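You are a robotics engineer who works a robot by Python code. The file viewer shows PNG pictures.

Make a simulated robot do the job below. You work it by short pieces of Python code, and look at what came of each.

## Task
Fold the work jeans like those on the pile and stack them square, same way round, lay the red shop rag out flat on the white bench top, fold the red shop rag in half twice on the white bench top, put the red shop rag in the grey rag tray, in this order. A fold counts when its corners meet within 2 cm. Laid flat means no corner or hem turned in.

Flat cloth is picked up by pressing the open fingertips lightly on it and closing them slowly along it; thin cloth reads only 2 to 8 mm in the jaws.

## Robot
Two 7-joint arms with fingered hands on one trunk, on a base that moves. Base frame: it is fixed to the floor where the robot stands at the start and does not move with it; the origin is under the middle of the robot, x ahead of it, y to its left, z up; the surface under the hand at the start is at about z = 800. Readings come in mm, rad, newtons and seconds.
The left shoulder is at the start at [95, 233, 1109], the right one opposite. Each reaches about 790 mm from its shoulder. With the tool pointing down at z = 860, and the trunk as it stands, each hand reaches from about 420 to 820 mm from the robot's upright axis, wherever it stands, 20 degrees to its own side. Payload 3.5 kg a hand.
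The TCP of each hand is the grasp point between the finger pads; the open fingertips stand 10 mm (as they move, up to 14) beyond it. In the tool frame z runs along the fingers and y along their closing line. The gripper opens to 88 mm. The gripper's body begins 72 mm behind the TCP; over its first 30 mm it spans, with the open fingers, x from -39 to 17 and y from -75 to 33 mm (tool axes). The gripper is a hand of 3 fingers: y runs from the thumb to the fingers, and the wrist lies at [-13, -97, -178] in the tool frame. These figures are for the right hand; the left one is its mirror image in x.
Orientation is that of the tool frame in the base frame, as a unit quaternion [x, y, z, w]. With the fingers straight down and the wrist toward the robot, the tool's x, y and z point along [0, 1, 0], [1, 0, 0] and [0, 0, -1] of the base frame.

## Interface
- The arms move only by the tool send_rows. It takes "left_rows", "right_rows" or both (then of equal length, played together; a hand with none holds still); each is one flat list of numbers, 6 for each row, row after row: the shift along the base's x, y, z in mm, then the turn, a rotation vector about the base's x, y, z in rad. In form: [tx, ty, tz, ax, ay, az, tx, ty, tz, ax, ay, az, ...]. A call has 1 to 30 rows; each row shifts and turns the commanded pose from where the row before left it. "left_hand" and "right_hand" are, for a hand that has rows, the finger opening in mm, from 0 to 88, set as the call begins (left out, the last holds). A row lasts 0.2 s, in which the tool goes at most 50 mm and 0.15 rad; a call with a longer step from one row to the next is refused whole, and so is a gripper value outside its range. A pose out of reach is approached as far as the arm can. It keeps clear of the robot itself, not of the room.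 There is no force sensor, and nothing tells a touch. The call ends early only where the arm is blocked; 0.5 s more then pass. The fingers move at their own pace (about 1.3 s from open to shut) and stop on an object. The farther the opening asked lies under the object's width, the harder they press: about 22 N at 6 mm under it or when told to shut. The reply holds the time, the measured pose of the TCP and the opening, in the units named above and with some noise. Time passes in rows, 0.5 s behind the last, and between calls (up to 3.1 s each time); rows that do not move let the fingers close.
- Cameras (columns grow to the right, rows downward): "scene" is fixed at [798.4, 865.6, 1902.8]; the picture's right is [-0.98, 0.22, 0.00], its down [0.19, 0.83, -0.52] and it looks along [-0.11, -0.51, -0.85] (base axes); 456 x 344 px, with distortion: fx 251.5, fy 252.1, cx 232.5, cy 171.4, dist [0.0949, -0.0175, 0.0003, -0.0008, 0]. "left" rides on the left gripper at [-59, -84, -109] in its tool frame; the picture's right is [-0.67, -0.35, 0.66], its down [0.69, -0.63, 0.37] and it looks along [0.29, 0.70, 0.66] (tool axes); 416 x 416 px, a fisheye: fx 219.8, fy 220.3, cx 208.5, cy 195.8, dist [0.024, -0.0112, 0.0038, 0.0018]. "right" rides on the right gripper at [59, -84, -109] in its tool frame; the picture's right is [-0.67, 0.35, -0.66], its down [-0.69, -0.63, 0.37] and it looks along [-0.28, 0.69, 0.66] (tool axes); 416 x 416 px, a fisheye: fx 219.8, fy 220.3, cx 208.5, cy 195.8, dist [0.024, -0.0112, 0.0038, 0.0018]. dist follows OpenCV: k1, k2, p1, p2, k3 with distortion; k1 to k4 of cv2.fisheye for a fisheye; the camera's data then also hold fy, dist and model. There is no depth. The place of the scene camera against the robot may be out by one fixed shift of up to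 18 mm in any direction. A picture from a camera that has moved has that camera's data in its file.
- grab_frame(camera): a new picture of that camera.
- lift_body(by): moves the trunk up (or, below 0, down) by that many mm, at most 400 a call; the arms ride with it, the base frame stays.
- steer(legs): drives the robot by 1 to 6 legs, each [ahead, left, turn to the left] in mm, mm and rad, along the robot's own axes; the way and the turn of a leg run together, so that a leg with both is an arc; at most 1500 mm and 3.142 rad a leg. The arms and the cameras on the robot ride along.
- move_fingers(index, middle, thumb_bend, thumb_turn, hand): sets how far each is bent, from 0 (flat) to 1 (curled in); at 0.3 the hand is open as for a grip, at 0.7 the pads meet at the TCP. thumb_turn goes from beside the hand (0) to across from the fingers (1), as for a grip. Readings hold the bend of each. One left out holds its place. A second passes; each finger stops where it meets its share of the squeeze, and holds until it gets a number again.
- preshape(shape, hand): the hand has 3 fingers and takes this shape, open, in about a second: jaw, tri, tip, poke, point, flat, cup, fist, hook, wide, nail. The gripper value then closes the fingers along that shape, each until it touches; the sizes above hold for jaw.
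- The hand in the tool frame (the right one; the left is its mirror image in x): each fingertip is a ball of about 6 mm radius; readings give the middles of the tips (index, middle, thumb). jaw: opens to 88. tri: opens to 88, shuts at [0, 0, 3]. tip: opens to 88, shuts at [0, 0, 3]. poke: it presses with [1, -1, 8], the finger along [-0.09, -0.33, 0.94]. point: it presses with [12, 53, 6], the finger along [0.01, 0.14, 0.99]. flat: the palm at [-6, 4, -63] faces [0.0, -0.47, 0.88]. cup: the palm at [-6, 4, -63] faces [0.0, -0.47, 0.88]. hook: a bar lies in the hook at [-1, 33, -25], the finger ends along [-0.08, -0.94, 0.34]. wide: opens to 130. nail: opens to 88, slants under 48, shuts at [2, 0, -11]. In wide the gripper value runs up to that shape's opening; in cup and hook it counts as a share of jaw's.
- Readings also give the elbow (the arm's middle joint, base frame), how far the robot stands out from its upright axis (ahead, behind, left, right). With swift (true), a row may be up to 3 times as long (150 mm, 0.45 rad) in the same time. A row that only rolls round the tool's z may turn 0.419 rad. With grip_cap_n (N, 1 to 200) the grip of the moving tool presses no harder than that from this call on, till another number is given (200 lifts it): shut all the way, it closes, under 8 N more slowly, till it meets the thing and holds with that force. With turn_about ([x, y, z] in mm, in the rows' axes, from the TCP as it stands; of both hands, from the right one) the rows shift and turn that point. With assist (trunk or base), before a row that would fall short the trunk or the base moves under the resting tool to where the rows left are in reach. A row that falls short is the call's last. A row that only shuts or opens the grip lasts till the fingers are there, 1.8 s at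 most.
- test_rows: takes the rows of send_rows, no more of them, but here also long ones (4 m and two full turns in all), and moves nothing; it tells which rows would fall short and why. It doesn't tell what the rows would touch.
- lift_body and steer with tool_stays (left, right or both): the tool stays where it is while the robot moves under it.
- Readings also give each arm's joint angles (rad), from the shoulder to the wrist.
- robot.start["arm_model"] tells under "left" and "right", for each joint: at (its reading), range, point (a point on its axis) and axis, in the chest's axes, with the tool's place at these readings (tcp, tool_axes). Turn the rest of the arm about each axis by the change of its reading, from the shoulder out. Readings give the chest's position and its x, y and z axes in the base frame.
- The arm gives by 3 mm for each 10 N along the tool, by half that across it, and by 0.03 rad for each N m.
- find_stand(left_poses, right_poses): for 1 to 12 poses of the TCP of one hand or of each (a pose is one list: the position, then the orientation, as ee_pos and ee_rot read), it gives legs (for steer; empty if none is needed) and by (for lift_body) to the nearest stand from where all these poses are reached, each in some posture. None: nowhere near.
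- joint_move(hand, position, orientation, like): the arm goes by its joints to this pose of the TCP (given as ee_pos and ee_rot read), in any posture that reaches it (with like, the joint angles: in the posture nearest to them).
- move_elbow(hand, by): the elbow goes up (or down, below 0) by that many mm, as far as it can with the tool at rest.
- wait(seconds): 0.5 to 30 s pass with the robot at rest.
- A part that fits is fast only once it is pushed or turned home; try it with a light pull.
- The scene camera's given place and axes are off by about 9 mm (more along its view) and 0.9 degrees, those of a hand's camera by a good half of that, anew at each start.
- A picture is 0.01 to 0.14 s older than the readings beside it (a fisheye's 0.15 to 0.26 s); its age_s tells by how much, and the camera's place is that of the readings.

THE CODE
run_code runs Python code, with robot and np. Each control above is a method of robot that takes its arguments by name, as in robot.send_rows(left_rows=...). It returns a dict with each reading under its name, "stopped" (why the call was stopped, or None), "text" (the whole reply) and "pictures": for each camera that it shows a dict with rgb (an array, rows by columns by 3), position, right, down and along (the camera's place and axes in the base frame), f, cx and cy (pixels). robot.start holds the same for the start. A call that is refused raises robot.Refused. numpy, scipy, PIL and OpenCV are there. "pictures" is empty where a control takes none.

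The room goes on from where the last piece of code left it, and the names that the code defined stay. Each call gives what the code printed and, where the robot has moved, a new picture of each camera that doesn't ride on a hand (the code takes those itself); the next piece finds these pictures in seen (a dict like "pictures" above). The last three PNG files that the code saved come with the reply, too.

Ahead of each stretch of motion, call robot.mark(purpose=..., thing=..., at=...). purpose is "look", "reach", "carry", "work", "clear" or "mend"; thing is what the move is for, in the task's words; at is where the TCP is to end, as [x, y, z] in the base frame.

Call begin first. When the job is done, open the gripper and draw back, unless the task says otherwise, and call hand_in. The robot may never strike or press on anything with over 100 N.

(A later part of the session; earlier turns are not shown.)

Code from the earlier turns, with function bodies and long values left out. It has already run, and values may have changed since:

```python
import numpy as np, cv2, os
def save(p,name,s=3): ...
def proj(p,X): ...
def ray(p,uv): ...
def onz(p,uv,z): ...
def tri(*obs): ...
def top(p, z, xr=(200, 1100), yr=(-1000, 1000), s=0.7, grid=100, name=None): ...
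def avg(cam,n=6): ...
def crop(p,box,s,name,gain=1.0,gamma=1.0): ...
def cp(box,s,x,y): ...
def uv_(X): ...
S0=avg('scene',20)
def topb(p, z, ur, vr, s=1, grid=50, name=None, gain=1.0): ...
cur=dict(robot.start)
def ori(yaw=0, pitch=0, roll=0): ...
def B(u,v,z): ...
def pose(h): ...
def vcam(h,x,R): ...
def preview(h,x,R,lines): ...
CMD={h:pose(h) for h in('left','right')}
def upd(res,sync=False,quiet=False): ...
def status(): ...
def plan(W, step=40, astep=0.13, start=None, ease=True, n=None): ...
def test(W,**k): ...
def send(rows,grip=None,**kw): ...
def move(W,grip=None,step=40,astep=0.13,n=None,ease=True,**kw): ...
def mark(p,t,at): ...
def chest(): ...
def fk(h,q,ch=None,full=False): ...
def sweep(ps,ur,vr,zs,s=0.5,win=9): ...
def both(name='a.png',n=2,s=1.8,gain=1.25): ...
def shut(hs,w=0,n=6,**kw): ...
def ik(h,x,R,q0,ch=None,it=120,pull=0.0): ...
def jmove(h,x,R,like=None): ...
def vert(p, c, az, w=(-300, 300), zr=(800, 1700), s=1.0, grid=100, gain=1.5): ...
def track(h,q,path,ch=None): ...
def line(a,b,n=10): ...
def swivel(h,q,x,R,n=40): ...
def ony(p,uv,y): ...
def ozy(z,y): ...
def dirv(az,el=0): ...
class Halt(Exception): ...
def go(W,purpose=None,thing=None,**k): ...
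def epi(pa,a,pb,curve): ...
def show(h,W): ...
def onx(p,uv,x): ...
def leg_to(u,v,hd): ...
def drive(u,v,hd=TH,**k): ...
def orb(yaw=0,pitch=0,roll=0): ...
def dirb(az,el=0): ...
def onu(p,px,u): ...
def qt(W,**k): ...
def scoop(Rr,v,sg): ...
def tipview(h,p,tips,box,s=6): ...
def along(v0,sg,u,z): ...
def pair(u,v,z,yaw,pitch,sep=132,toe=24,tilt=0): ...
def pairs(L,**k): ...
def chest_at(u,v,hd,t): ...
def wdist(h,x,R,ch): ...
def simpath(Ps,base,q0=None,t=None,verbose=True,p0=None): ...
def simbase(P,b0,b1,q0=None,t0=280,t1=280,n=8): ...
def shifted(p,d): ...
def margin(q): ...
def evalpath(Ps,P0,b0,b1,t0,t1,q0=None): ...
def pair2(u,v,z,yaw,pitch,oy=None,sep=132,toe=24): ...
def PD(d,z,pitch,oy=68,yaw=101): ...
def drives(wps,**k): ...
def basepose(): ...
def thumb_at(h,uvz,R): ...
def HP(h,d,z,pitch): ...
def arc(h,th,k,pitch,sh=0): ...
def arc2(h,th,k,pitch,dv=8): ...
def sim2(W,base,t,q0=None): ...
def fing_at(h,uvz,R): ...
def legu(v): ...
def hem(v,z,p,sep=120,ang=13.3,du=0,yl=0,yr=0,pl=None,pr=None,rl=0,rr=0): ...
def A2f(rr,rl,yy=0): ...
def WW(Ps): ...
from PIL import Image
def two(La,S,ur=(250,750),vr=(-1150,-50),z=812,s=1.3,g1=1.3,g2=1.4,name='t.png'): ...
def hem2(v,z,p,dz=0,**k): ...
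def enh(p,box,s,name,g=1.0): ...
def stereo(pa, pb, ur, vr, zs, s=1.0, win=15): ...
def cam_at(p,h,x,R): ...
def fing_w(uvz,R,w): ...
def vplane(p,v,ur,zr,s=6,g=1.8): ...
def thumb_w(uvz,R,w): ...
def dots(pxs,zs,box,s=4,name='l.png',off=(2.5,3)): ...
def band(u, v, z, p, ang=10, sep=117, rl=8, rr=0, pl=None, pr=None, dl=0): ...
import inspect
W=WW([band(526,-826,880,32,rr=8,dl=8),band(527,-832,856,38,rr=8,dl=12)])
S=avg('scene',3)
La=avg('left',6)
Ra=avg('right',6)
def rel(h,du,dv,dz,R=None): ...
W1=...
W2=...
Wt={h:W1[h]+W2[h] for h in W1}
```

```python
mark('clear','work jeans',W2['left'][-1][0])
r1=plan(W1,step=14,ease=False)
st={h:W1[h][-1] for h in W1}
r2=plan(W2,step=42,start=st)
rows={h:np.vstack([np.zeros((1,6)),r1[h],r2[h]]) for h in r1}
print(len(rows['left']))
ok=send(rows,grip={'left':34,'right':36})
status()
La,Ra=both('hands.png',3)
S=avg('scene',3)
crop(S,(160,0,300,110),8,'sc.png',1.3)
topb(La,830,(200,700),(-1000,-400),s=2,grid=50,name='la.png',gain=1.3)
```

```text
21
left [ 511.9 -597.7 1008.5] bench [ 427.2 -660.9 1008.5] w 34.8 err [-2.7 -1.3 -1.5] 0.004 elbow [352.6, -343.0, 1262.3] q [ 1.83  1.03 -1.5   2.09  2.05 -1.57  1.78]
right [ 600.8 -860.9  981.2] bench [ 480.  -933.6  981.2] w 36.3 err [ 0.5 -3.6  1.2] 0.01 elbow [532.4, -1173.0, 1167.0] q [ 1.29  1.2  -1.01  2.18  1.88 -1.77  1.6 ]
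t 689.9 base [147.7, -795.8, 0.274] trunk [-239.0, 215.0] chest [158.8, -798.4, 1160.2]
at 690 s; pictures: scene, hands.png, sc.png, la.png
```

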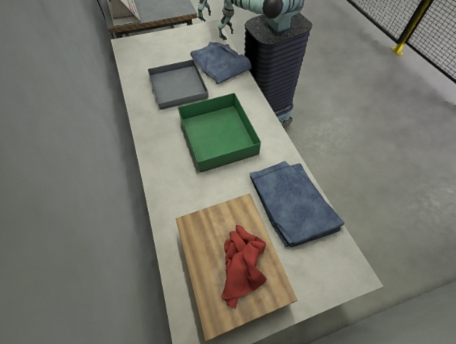

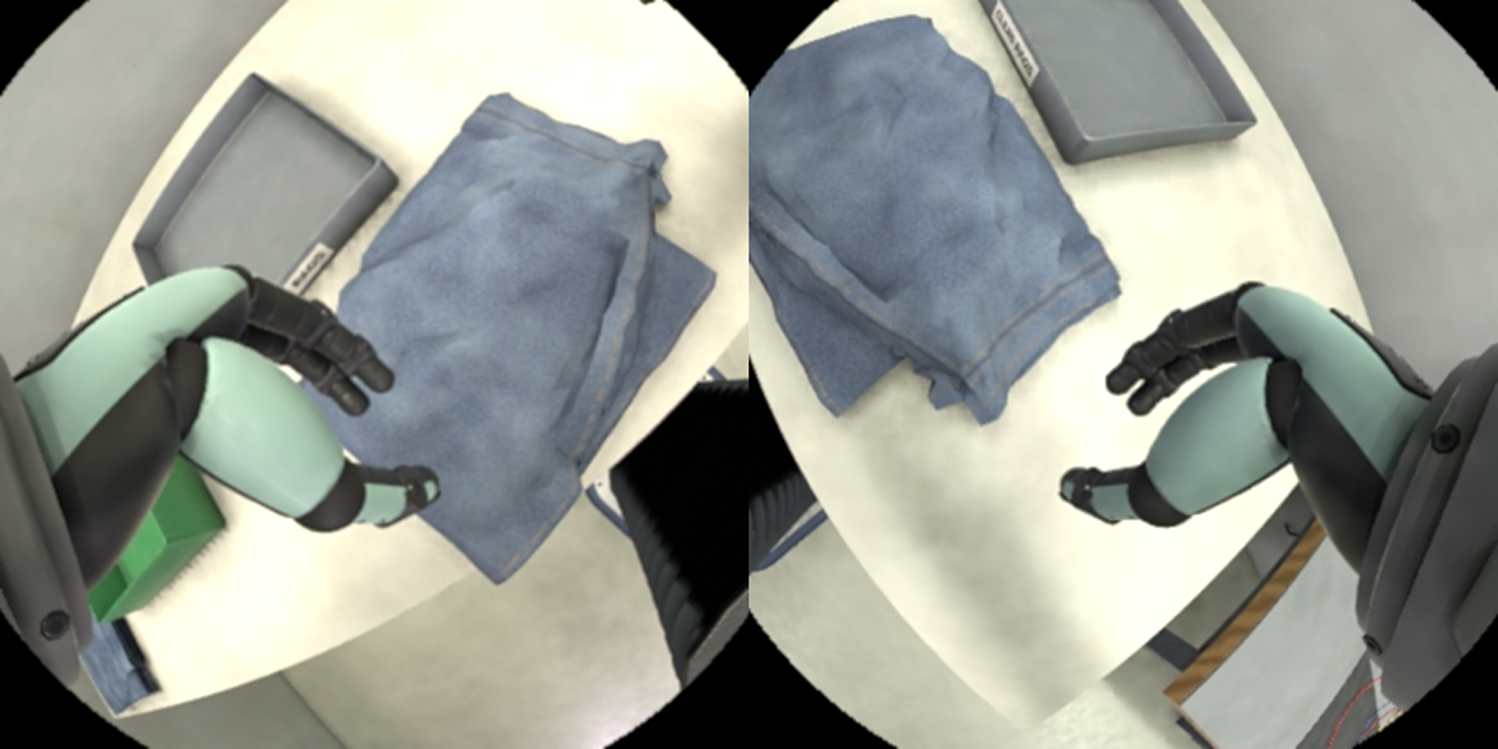

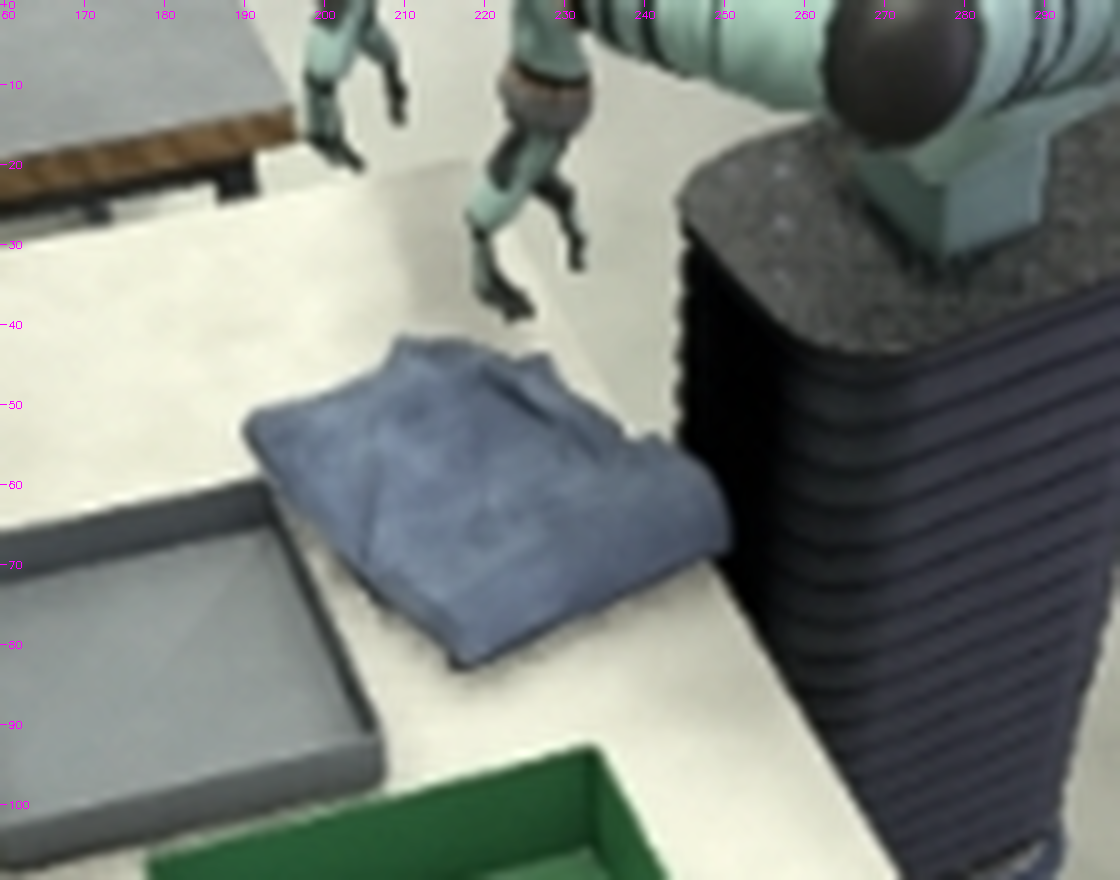

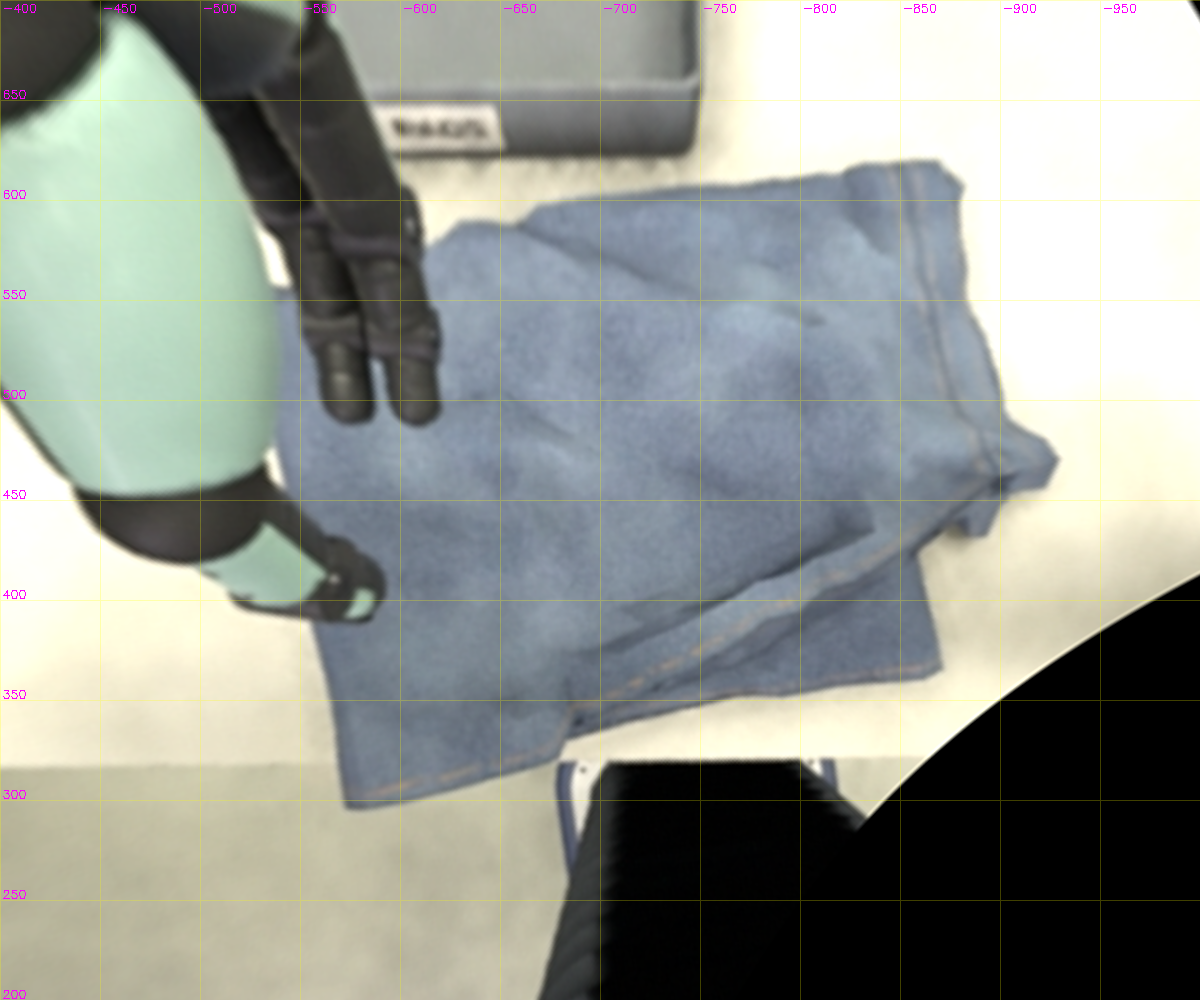

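```python
La=avg('left',8);Ra=avg('right',8)
crop(La,(300,40,416,190),8,'l.png',1.4)
crop(Ra,(20,140,220,260),6,'r.png',1.4)
topb(Ra,830,(200,700),(-1000,-400),s=2,grid=50,name='ra.png',gain=1.3)
```

```text
at 690 s; pictures: l.png, r.png, ra.png
```

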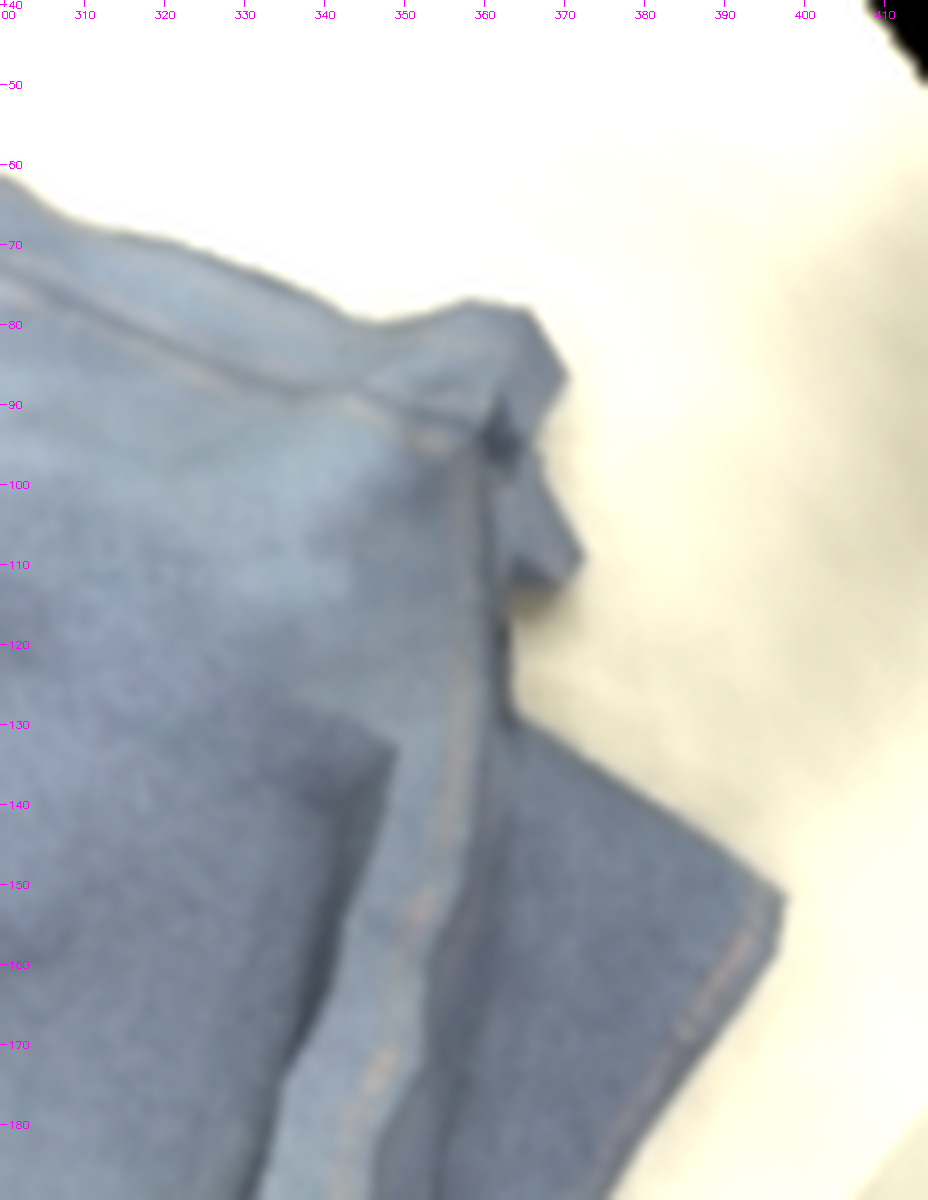

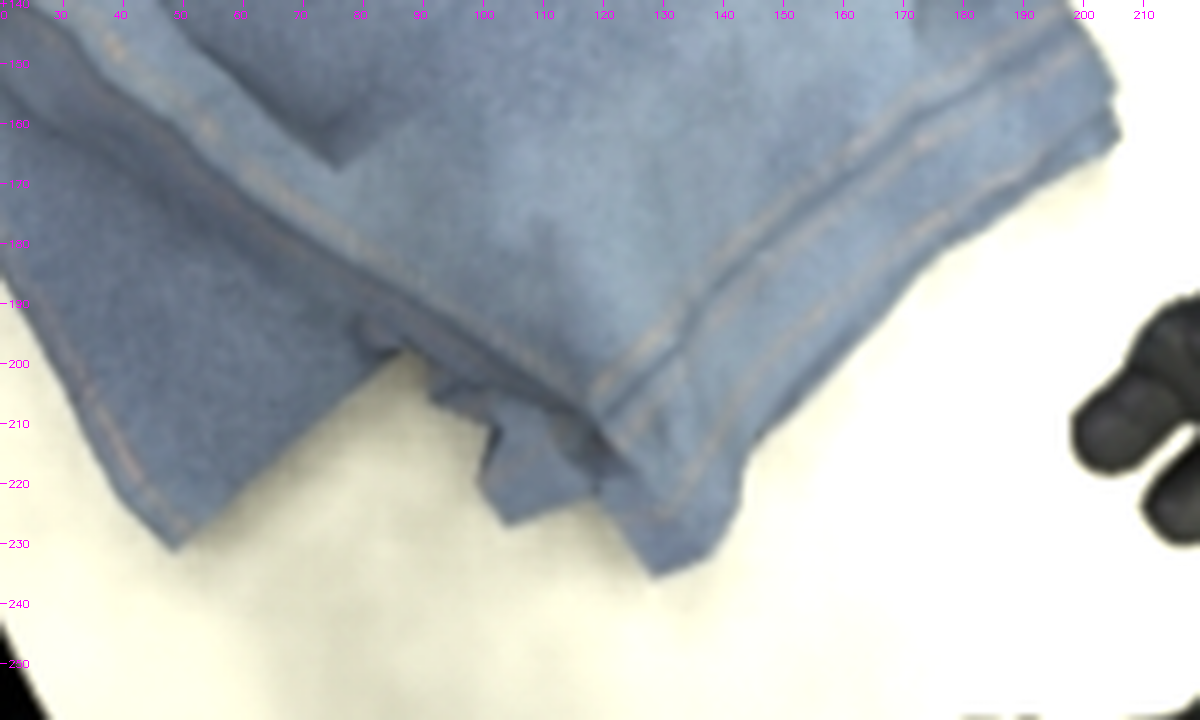

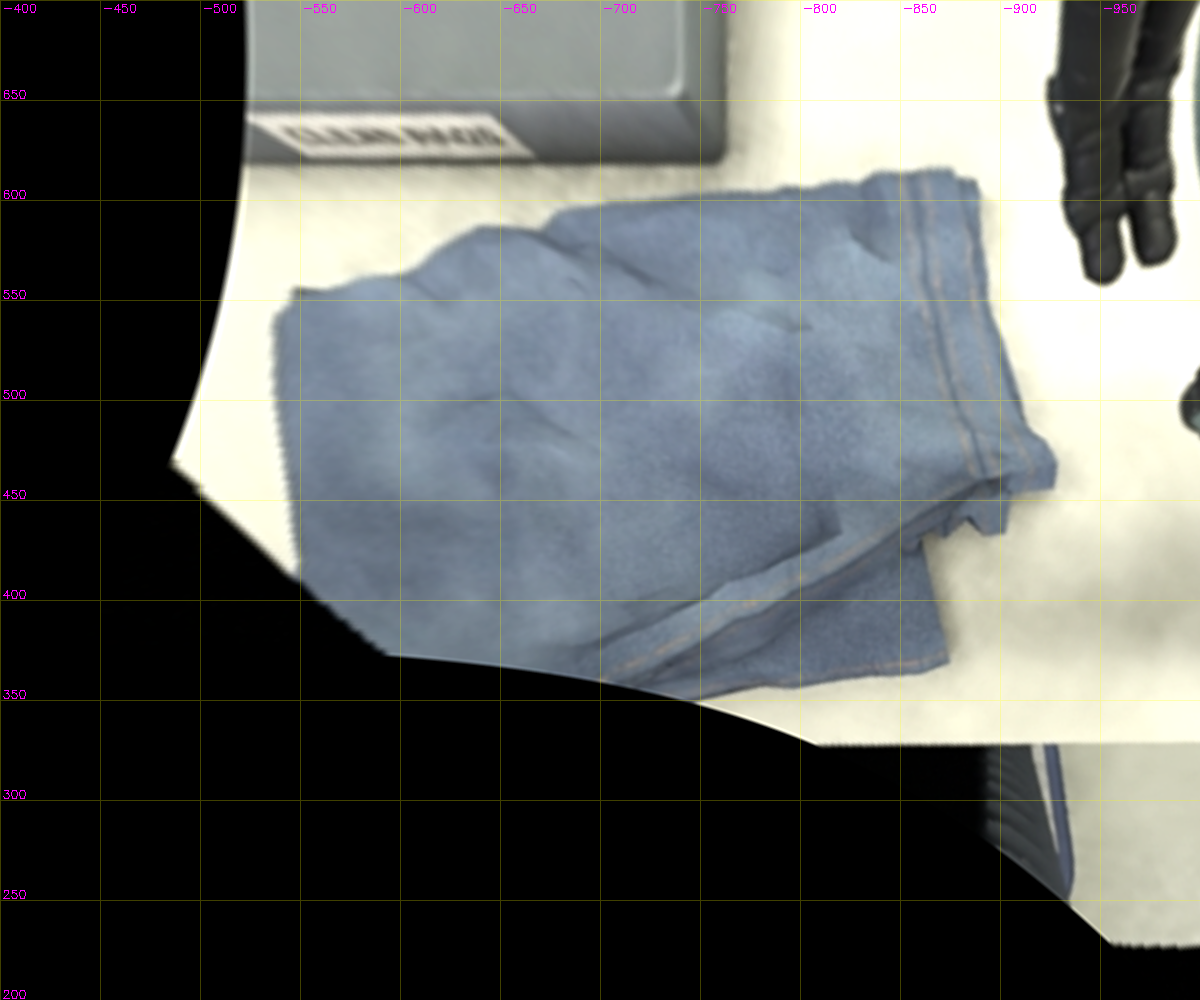

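```python
def T2(l,r,off=(2.5,3)):
    X,e=tri((La,np.array(l)-off),(Ra,np.array(r)));return uv_(X).round(),e
for off in[(0,0),(2.5,3),(-2.5,-3)]:
    print(off)
    for n,l,r in[('F2n',(398,151.5),(48.5,231)),('topA',(370.5,86.5),(128.5,235.5)),('topB',(365,78.5),(137.5,232.5)),('lowA',(372.5,109),(104,227)),('lowB',(370,112.5),(99,220)),('crease',(349,133),(76,167.5)),('bandseam',(360,94),(119,209))]:
        print(' ',n,*T2(l,r,off))
H,C,us,vs=stereo(La,Ra,(330,640),(-950,-560),np.arange(800,880,2.),s=1,win=9)
import matplotlib
Hm=np.where(C>0.5,H,np.nan)
for u in range(620,340,-20):
    print(u,' '.join('%4s'%('.' if np.isnan(Hm[np.argmin(abs(us-u)),np.argmin(abs(vs-v))]) else int(Hm[np.argmin(abs(us-u)),np.argmin(abs(vs-v))])) for v in range(-580,-940,-20)))
print('    ',' '.join('%4d'%v for v in range(-580,-940,-20)))
```

```text
(0, 0)
  F2n [ 367. -874.  825.] [1.7, 1.7]
  topA [ 458. -927.  823.] [0.4, 0.4]
  topB [ 470. -928.  829.] [1.3, 1.3]
  lowA [ 434. -902.  813.] [0.1, 0.1]
  lowB [ 433. -891.  819.] [0.2, 0.2]
  crease [ 432. -827.  856.] [0.5, 0.5]
  bandseam [ 459. -891.  843.] [0.6, 0.6]
(2.5, 3)
  F2n [ 370. -874.  827.] [1.0, 1.0]
  topA [ 460. -926.  827.] [3.3, 3.3]
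  topB [ 472. -928.  834.] [4.2, 4.2]
  lowA [ 437. -902.  816.] [2.7, 2.7]
  lowB [ 436. -891.  822.] [2.9, 2.9]
  crease [ 435. -827.  858.] [1.9, 1.9]
  bandseam [ 461. -891.  846.] [2.1, 2.1]
(-2.5, -3)
  F2n [ 364. -874.  823.] [4.5, 4.5]
  topA [ 455. -927.  820.] [2.5, 2.5]
  topB [ 468. -929.  826.] [1.5, 1.5]
  lowA [ 432. -903.  810.] [3.0, 3.0]
  lowB [ 430. -892.  816.] [2.7, 2.7]
  crease [ 430. -827.  855.] [3.0, 3.0]
  bandseam [ 456. -892.  841.] [3.3, 3.3]
Traceback (most recent call last):
  File "code261", line 8, in <module>
    import matplotlib
ModuleNotFoundError: No module named 'matplotlib'
at 690 s; pictures: none, as the robot has not moved
```

```python
Hm=np.where(C>0.5,H,np.nan)
def hm(Hm,us,vs,ur,vr,st=20):
    for u in range(ur[1],ur[0],-st):
        print(u,' '.join('%4s'%('.' if np.isnan(Hm[np.argmin(abs(us-u)),np.argmin(abs(vs-v))]) else int(Hm[np.argmin(abs(us-u)),np.argmin(abs(vs-v))])) for v in range(vr[1],vr[0],-st)))
    print('   ',' '.join('%4d'%v for v in range(vr[1],vr[0],-st)))
hm(Hm,us,vs,(340,620),(-940,-580))
enh(La,(230,30,416,340),4,'l.png',1.0)
enh(Ra,(0,0,220,250),5,'r.png',1.0)
topb(S0,837,(250,700),(100,650),s=2,grid=50,name='pile.png',gain=1.5)
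```

```text
620    .    .  804  804  806  806  808  806  808  800  800  800  800  804  864  820  814    .
600    .    .  814  820  808  808  806  802  806  808  808  812  820  822  822  810  810    .
580    .    .    .  818  820  824  824  828  822  824  826  830  836  832  824  810  810    .
560    .    .    .    .  826  830  830  834  834  828  832  836  838  830  826    .  810  810
540    .    .    .    .  824  824  828  832  836  834  840  846  844  832  828    .  814  816
520    .    .    .    .  824  824  826  826  830  834  840  844  844  840  828  822  816  816
500    .    .    .    .  826  826  826  826  830  834  838  844  846  842  830    .  814  816
480    .    .    .  828  830  826  826  826  828  836  840  842  846  844  838  836    .  830
460  878  834  834  830  832  826  828  826  826  832  838  842  848  844  842  838  828  826
440  876  878  834  830  832  828  828  828  828  830  846  850  854  854  846  818  816  818
420  878    .  834  834  832  830  828  828  832  856  858  856  858    .  824  820  814  814
400    .    .    .    .    .  826    .    .  854  856  860  858  856    .  822  822  816    .
380    .    .    .    .    .    .    .    .    .    .    .  842  844  824  822  822    .    .
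360    .    .    .    .    .    .    .    .    .    .  800  812  826  800  824    .    .    .
    -580 -600 -620 -640 -660 -680 -700 -720 -740 -760 -780 -800 -820 -840 -860 -880 -900 -920
at 690 s; pictures: l.png, r.png, pile.png
```

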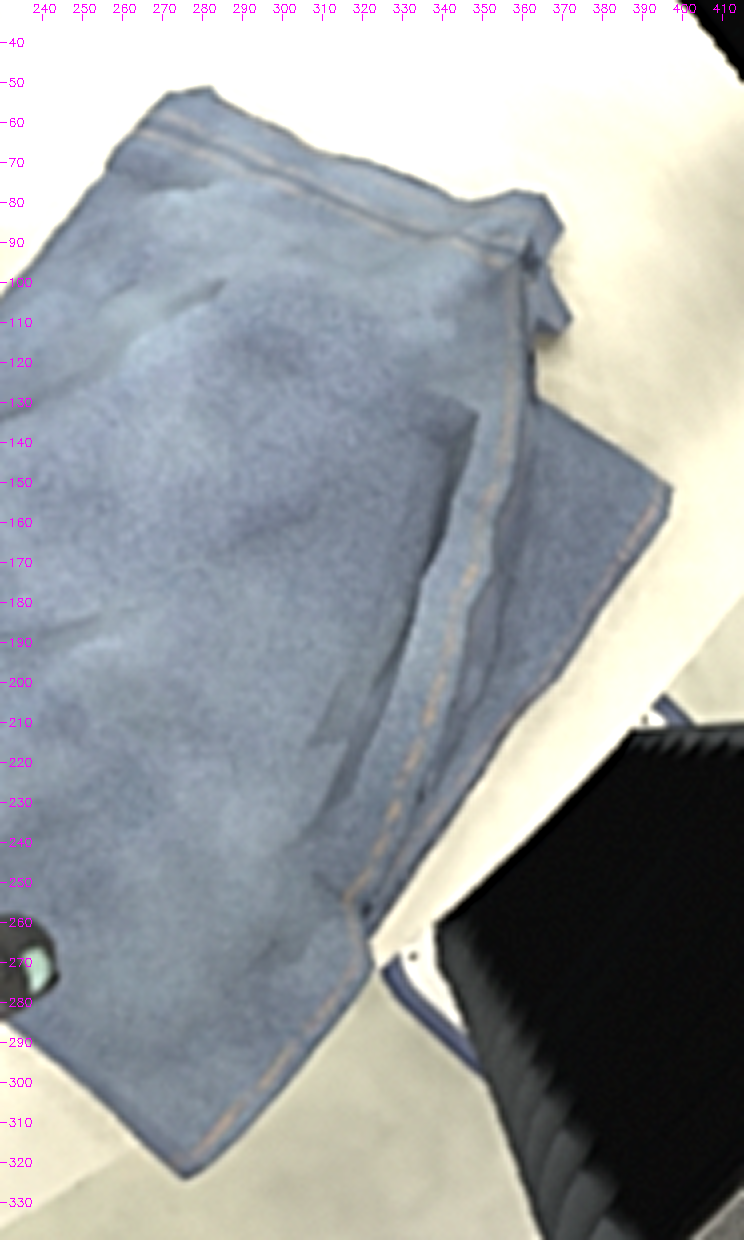

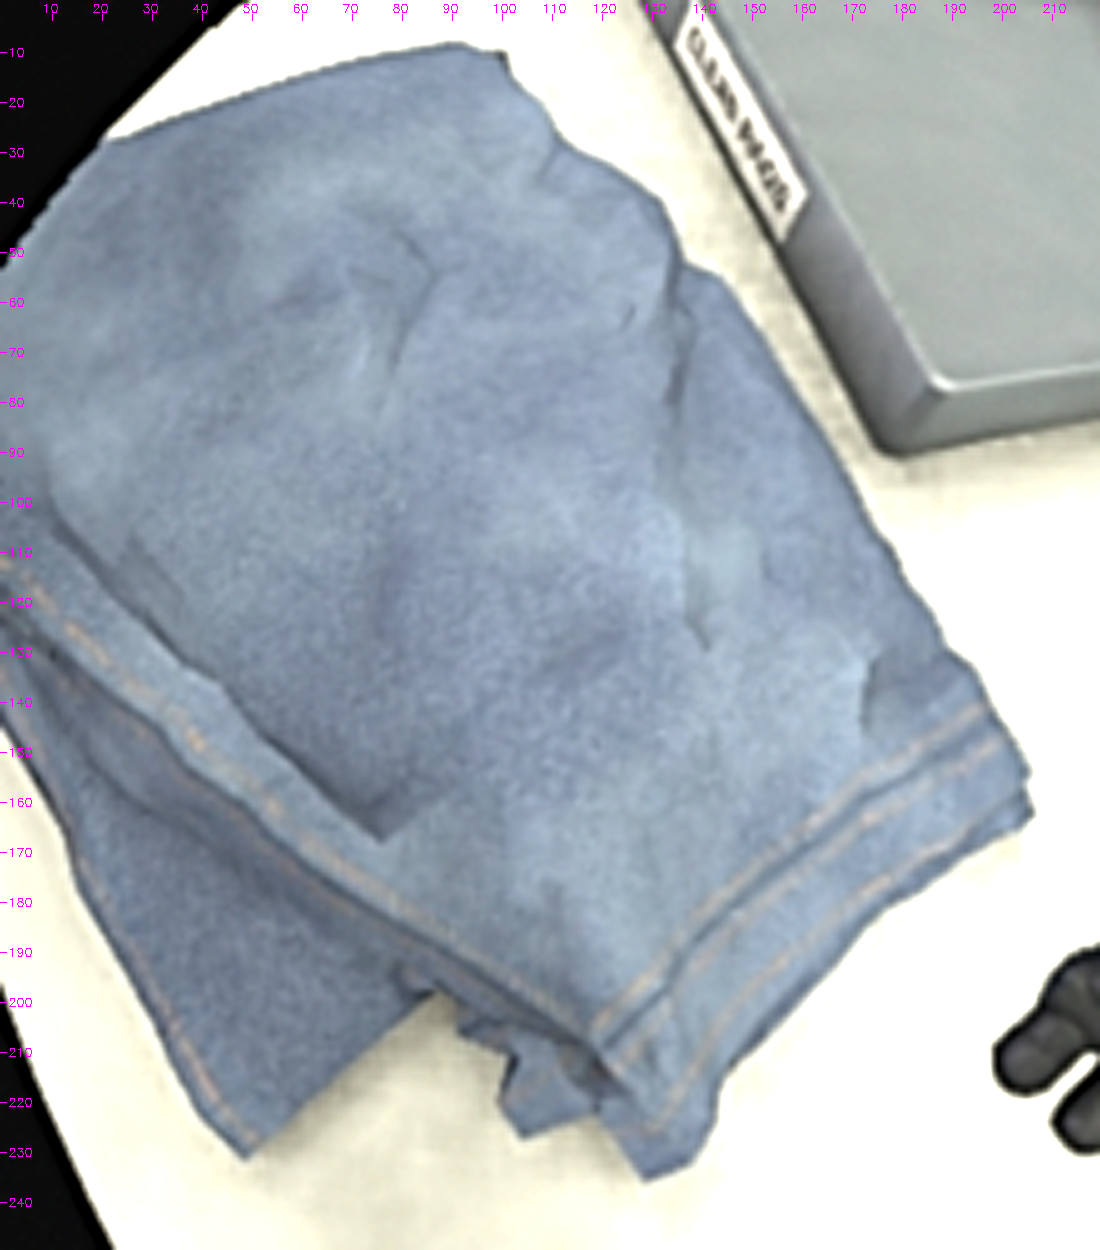

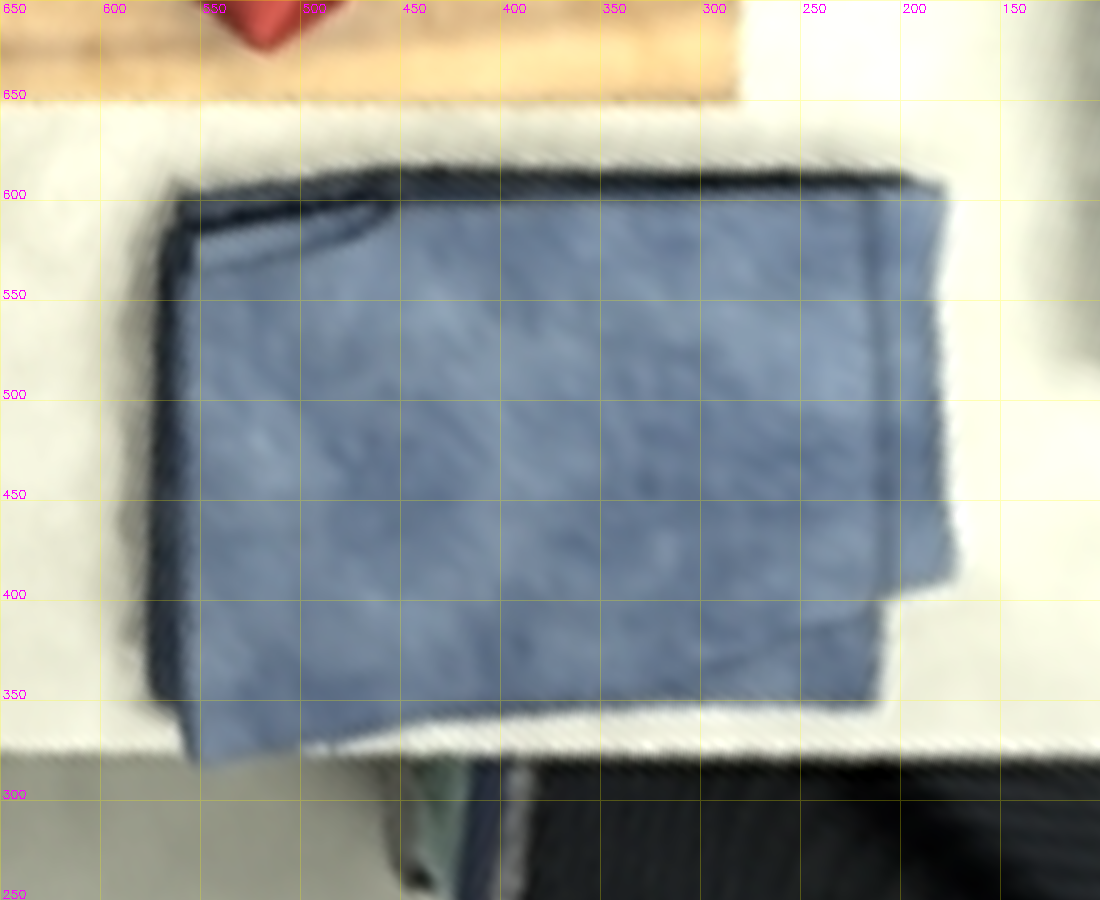

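```python
q0={h:np.array(cur[h+'_joint angles']) for h in('left','right')}
RR=orb(97,45,0); RL=orb(-81,45,0)
Ps=[{'right':(B(500,-965,915),orb(65,15,0))},{'right':(thumb_w((488,-930,812),RR,60),RR)},{'right':(thumb_w((478,-835,807),RR,60),RR)}]
bp=basepose()
simpath(Ps,bp,t=65)
print(qt(WW(Ps)))
for yaw,p in[(9,45),(0,40),(-15,40),(-30,40),(0,30)]:
    RLl=orb(yaw,p,0)
    Pl=[{'left':(B(400,-800,930),orb(yaw/2,p/3,0))},{'left':(thumb_w((410,-884,812),RLl,45),RLl)},{'left':(thumb_w((455,-877,808),RLl,45),RLl)}]
    print(yaw,p);simpath(Pl[:],bp,t=65)
    print(qt(WW(Pl)))
Pl=[{'left':(B(430,-540,930),orb(-45,15,0))},{'left':(thumb_w((428,-525,808),RL,60),RL)},{'left':(thumb_w((436,-580,807),RL,60),RL)}]
simpath(Pl,bp,t=65);print(qt(WW(Pl)))
print(robot.start['arm_model']['left'].keys() if isinstance(robot.start['arm_model']['left'],dict) else type(robot.start['arm_model']['left']))
print({k:v for k,v in cur.items() if k not in('text','pictures')})
```

```text
right [ 500. -965.  915.] [ 0.51  1.37 -0.6   2.1   1.78 -0.68 -0.22] 0 0.0 wd 343 elb [  259. -1305.  1101.]
right [ 485. -906.  840.] [ 0.43  0.78 -0.47  1.46  2.71 -1.39 -1.27] 0 0.0 wd 482 elb [  265. -1214.   955.]
right [ 475. -811.  835.] [ 0.5   0.63 -0.57  1.5   2.49 -1.17 -1.24] 0 0.0 wd 473 elb [  281. -1169.   934.]
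every row is in reach
9 45
left [ 400. -800.  930.] [ 1.4   0.33 -1.46  2.22  1.48 -2.64  2.98] 1 0.02 wd 313 elb [ 361. -529. 1084.]
left [ 428. -881.  835.] [ 1.1  -0.09 -1.76  1.54  0.68 -2.62  2.98] 0 0.0 wd 468 elb [ 297. -632.  977.]
left [ 474. -874.  831.] [ 1.24 -0.07 -1.81  1.45  0.69 -2.42  2.95] 0 0.0 wd 483 elb [ 320. -634. 1009.]
every row is in reach
0 40
left [ 400. -800.  930.] [ 1.89  0.36 -1.79  2.25  1.34 -1.98  2.97] 0 0.0 wd 307 elb [ 374. -565. 1226.]
left [ 431. -884.  833.] [ 1.31 -0.03 -1.87  1.67  0.77 -2.41  2.98] 0 0.0 wd 442 elb [ 332. -626. 1027.]
left [ 476. -877.  829.] [ 1.43 -0.02 -1.92  1.58  0.74 -2.18  2.94] 0 0.0 wd 459 elb [ 346. -628. 1056.]
every row is in reach
-15 40
left [ 400. -800.  930.] [ 1.79  0.43 -1.74  2.29  1.19 -1.93  2.77] 0 0.0 wd 296 elb [ 374. -533. 1203.]
left [ 430. -889.  833.] [ 1.54  0.   -2.06  1.78  0.64 -2.11  2.98] 0 0.0 wd 418 elb [ 357. -629. 1086.]
left [ 475. -882.  829.] [ 1.62  0.02 -2.11  1.69  0.57 -1.9   2.96] 0 0.0 wd 437 elb [ 363. -630. 1107.]
every row is in reach
-30 40
left [ 400. -800.  930.] [ 1.69  0.51 -1.69  2.32  1.04 -1.84  2.54] 0 0.0 wd 288 elb [ 370. -502. 1181.]
left [ 428. -894.  833.] [ 1.47  0.17 -2.03  1.85  0.17 -1.72  2.67] 0 0.0 wd 404 elb [ 361. -576. 1077.]
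left [ 473. -887.  829.] [ 1.53  0.19 -2.07  1.74  0.12 -1.55  2.7 ] 0 0.0 wd 427 elb [ 367. -576. 1097.]
every row is in reach
0 30
left [ 400. -800.  930.] [ 1.89  0.38 -1.76  2.23  1.36 -1.91  2.89] 0 0.0 wd 310 elb [ 374. -557. 1228.]
left [ 434. -884.  829.] [ 1.5  -0.03 -1.89  1.71  0.97 -2.21  2.98] 0 0.0 wd 433 elb [ 352. -637. 1075.]
left [ 479. -877.  825.] [ 1.56  0.   -1.93  1.61  0.88 -1.97  2.88] 0 0.0 wd 452 elb [ 358. -634. 1094.]
every row is in reach
left [ 430. -540.  930.] [ 1.16  1.6  -1.41  2.22  1.5  -0.26  0.06] 0 0.0 wd 317 elb [ 137. -272. 1202.]
left [ 432. -549.  836.] [ 0.42  0.86 -0.47  1.38  2.84 -1.5  -1.31] 0 0.0 wd 495 elb [ 137. -341.  970.]
left [ 440. -604.  835.] [ 0.44  0.79 -0.51  1.46  2.71 -1.34 -1.3 ] 0 0.0 wd 480 elb [ 147. -358.  956.]
every row is in reach
dict_keys(['at', 'range', 'point', 'axis', 'slides', 'tcp', 'tool_axes'])
{'stopped': None, 't': 689.9, 'left_ee_pos': [511.9, -597.7, 1008.5], 'left_ee_rot': [0.642, 0.736, -0.163, -0.144], 'left_gripper_width': 34.8, 'left_shape': 'jaw', 'left_bend': [0.55, 0.55, 0.54, 1.0], 'left_fingertips': [[-5.4, 22.6, 3.4], [9.1, 22.6, 2.6], [0.4, -23.7, 2.4]], 'left_joint angles': [1.833, 1.031, -1.496, 2.091, 2.051, -1.567, 1.778], 'left_elbow': [352.6, -343.0, 1262.3], 'right_ee_pos': [600.8, -860.9, 981.2], 'right_ee_rot': [0.509, 0.844, -0.146, -0.086], 'right_gripper_width': 36.3, 'right_shape': 'jaw', 'right_bend': [0.54, 0.53, 0.54, 1.0], 'right_fingertips': [[4.5, 23.2, 2.9], [-9.7, 23.6, 3.1], [-0.1, -24.7, 0.9]], 'right_joint angles': [1.292, 1.203, -1.011, 2.183, 1.878, -1.772, 1.595], 'right_elbow': [532.4, -1173.0, 1167.0], 'trunk travel left (down, up)': [-239.0, 215.0], 'robot x, y, heading': [147.7, -795.8, 0.274], 'stands out': [483.0, 246.0, 452.0, 524.0], 'chest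 position': [158.8, -798.4, 1160.2], 'chest axes': [[0.9554, 0.2658, -0.1287], [-0.2679, 0.9634, 0.0008], [0.1242, 0.0337, 0.9917]], 'arm_model': {'left': {'at': [1.90206, 1.62211, -0.75712, 2.12127, 2.50751, -2.16526, 1.77221], 'range': [[-1.15192, 2.96706], [-0.40143, 2.56563], [-2.56563, 2.56563], [0.03491, 2.51327], [-2.86234, 2.86234], [-2.86234, 2.86234], [-3.00197, 3.00197]], 'point': [[36.2, 172.3, 0.8], [55.0, 231.9, 26.1], [75.9, 313.4, 59.0], [135.9, 491.1, 159.3], [166.9, 430.2, 226.6], [208.1, 267.4, 324.5], [249.7, 267.4, 288.5]], 'axis': [[0.0011, -0.9552, -0.2961], [-0.3282, -0.2801, 0.9021], [-0.2315, -0.9021, -0.3643], [0.891, -0.0463, -0.4516], [-0.2117, 0.8376, -0.5035], [-0.9335, 0.172, -0.3146], [-0.7564, -0.0007, 0.6541]], 'slides': [False, False, False, False, False, False, False], 'tcp': [340.2, 254.8, 171.0], 'tool_axes': [[-0.0011, 1.0, -0.0003], [0.9776, 0.0011, 0.2104], [0.2104, 0.0, -0.9776]]}, 'right': {'at': [2.4089, 1.07774, -1.41843, 1.64201, -2.06211, 1.87937, -2.64505], 'range': [[-1.15192, 2.96706], [-0.40143, 2.56563], [-2.56563, 2.56563], [0.03491, 2.51327], [-2.86234, 2.86234], [-2.86234, 2.86234], [-3.00197, 3.00197]], 'point': [[36.3, -173.7, 0.5], [49.5, -230.9, 33.7], [92.3, -277.3, 98.3], [202.4, -361.0, 259.9], [245.6, -292.7, 311.6], [306.9, -119.9, 376.0], [348.5, -119.8, 340.0]], 'axis': [[-0.0008, -0.9555, 0.2949], [0.7454, -0.1972, -0.6367], [0.4743, -0.5143, 0.7145], [-0.8079, 0.0682, 0.5854], [0.3151, 0.8893, 0.3313], [0.1075, 0.7622, -0.6384], [0.7558, 0.0012, -0.6548]], 'slides': [False, False, False, False, False, False, False], 'tcp': [438.9, -106.9, 222.5], 'tool_axes': [[-0.0006, 1.0, 0.0012], [0.9778, 0.0004, 0.2096], [0.2096, 0.0013, -0.9778]]}}, "left joints allow a turn about the tool's z of": [1.745, -1.396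], "right joints allow a turn about the tool's z of": [1.745, -1.745], 'right hand out of reach, approached as far as the arm can': 'row 1', 'left hand out of reach, approached as far as the arm can': 'row 1', 'stopped in row 4 (right hand)': 'the arm was blocked; the commanded pose is now the measured one', 'stopped in row 1 (right hand)': 'the arm was blocked; the commanded pose is now the measured one', 'stopped in row 2 (right hand)': 'the arm was blocked; the commanded pose is now the measured one', 'stopped in row 6 (right hand)': 'the arm was blocked; the commanded pose is now the measured one', 'cut short': 'leg 1', 'stopped in leg 1': "the robot was blocked (the scanner: something stands in the base's way); the commanded pose is now the measured one"}
at 690 s; pictures: scene
```

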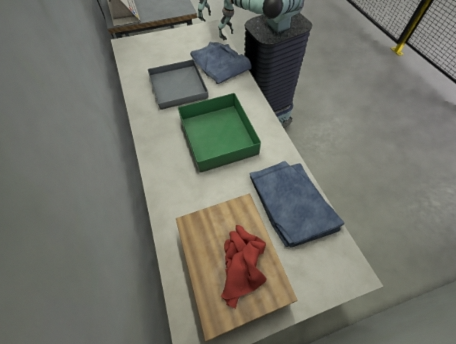

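```python
go(WW([{'right':(B(500,-965,920),orb(65,15,0))},{'right':(thumb_w((492,-935,812),RR,60),RR)}]),'reach','work jeans',grip={'right':60},step=35)
status()
La2,Ra2=both('hands.png',5)
enh(Ra2,(0,0,300,416),3,'r.png',1.0)
```

```text
left [ 511.7 -597.7 1008.4] bench [ 427.  -660.9 1008.4] w 34.8 err [-2.9 -1.3 -1.6] 0.004 elbow [351.3, -344.7, 1262.3] q [ 1.83  1.03 -1.5   2.09  2.05 -1.57  1.78]
right [ 606.5 -840.   840.9] bench [ 488.5 -913.7  840.9] w 59.4 err [-0.2 -2.6  0.6] 0.005 elbow [422.3, -1168.3, 952.5] q [ 0.41  0.75 -0.41  1.46  2.68 -1.43 -1.22]
t 693.4 base [147.7, -795.8, 0.274] trunk [-239.0, 215.0] chest [159.0, -798.3, 1161.5]
at 693 s; pictures: scene, hands.png, r.png
```

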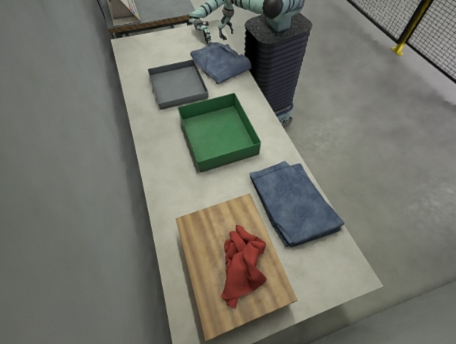

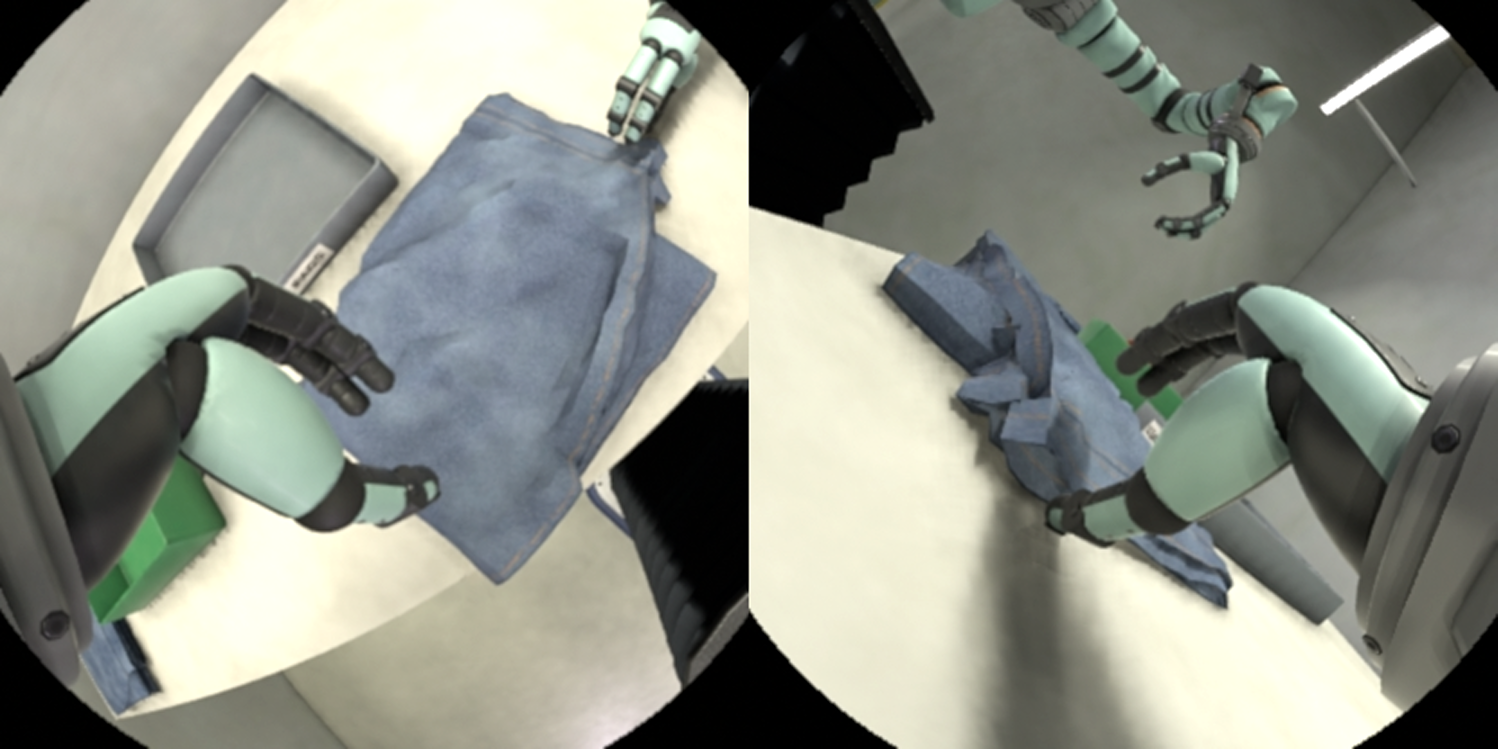

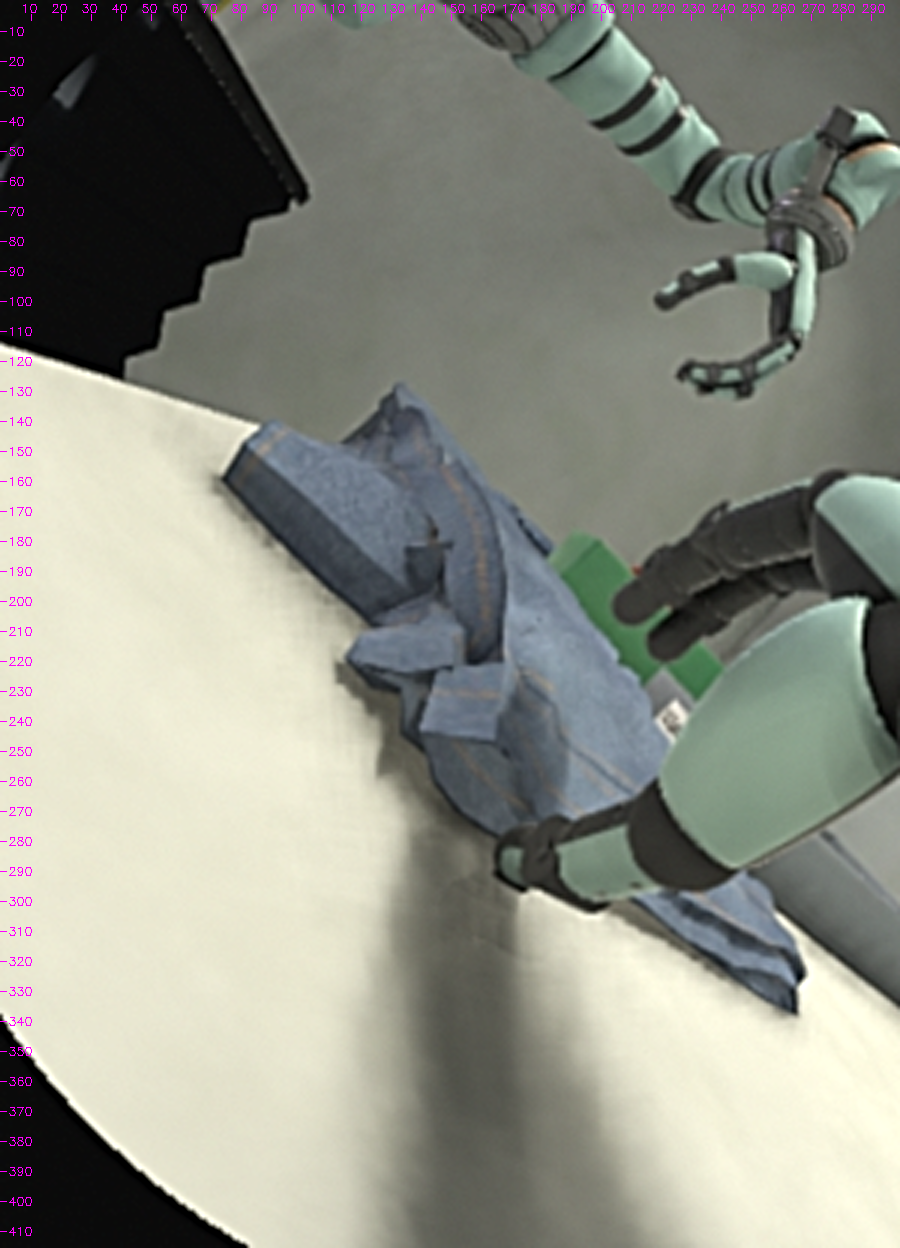

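```python
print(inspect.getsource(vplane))
im=vplane(Ra2,-905,(340,640),(780,890),s=4.5,g=1.8)
print(type(im))
Image.fromarray(im).save('v.png') if isinstance(im,np.ndarray) else None
crop(Ra2,(70,120,200,300),7,'r.png',1.7)
```

```text
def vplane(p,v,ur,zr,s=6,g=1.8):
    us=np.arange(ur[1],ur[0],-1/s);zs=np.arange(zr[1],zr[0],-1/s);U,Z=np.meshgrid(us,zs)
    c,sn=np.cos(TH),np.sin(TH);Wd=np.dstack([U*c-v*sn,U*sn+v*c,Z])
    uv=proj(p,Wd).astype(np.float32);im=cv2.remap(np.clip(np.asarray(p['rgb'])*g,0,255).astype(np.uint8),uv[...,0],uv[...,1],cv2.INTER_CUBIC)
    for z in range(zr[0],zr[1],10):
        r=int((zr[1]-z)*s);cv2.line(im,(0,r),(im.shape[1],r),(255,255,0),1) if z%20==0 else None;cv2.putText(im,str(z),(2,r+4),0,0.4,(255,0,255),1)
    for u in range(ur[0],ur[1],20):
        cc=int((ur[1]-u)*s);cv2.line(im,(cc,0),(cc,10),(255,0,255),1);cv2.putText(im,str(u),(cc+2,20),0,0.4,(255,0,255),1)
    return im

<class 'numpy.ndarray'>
at 693 s; pictures: v.png, r.png
```

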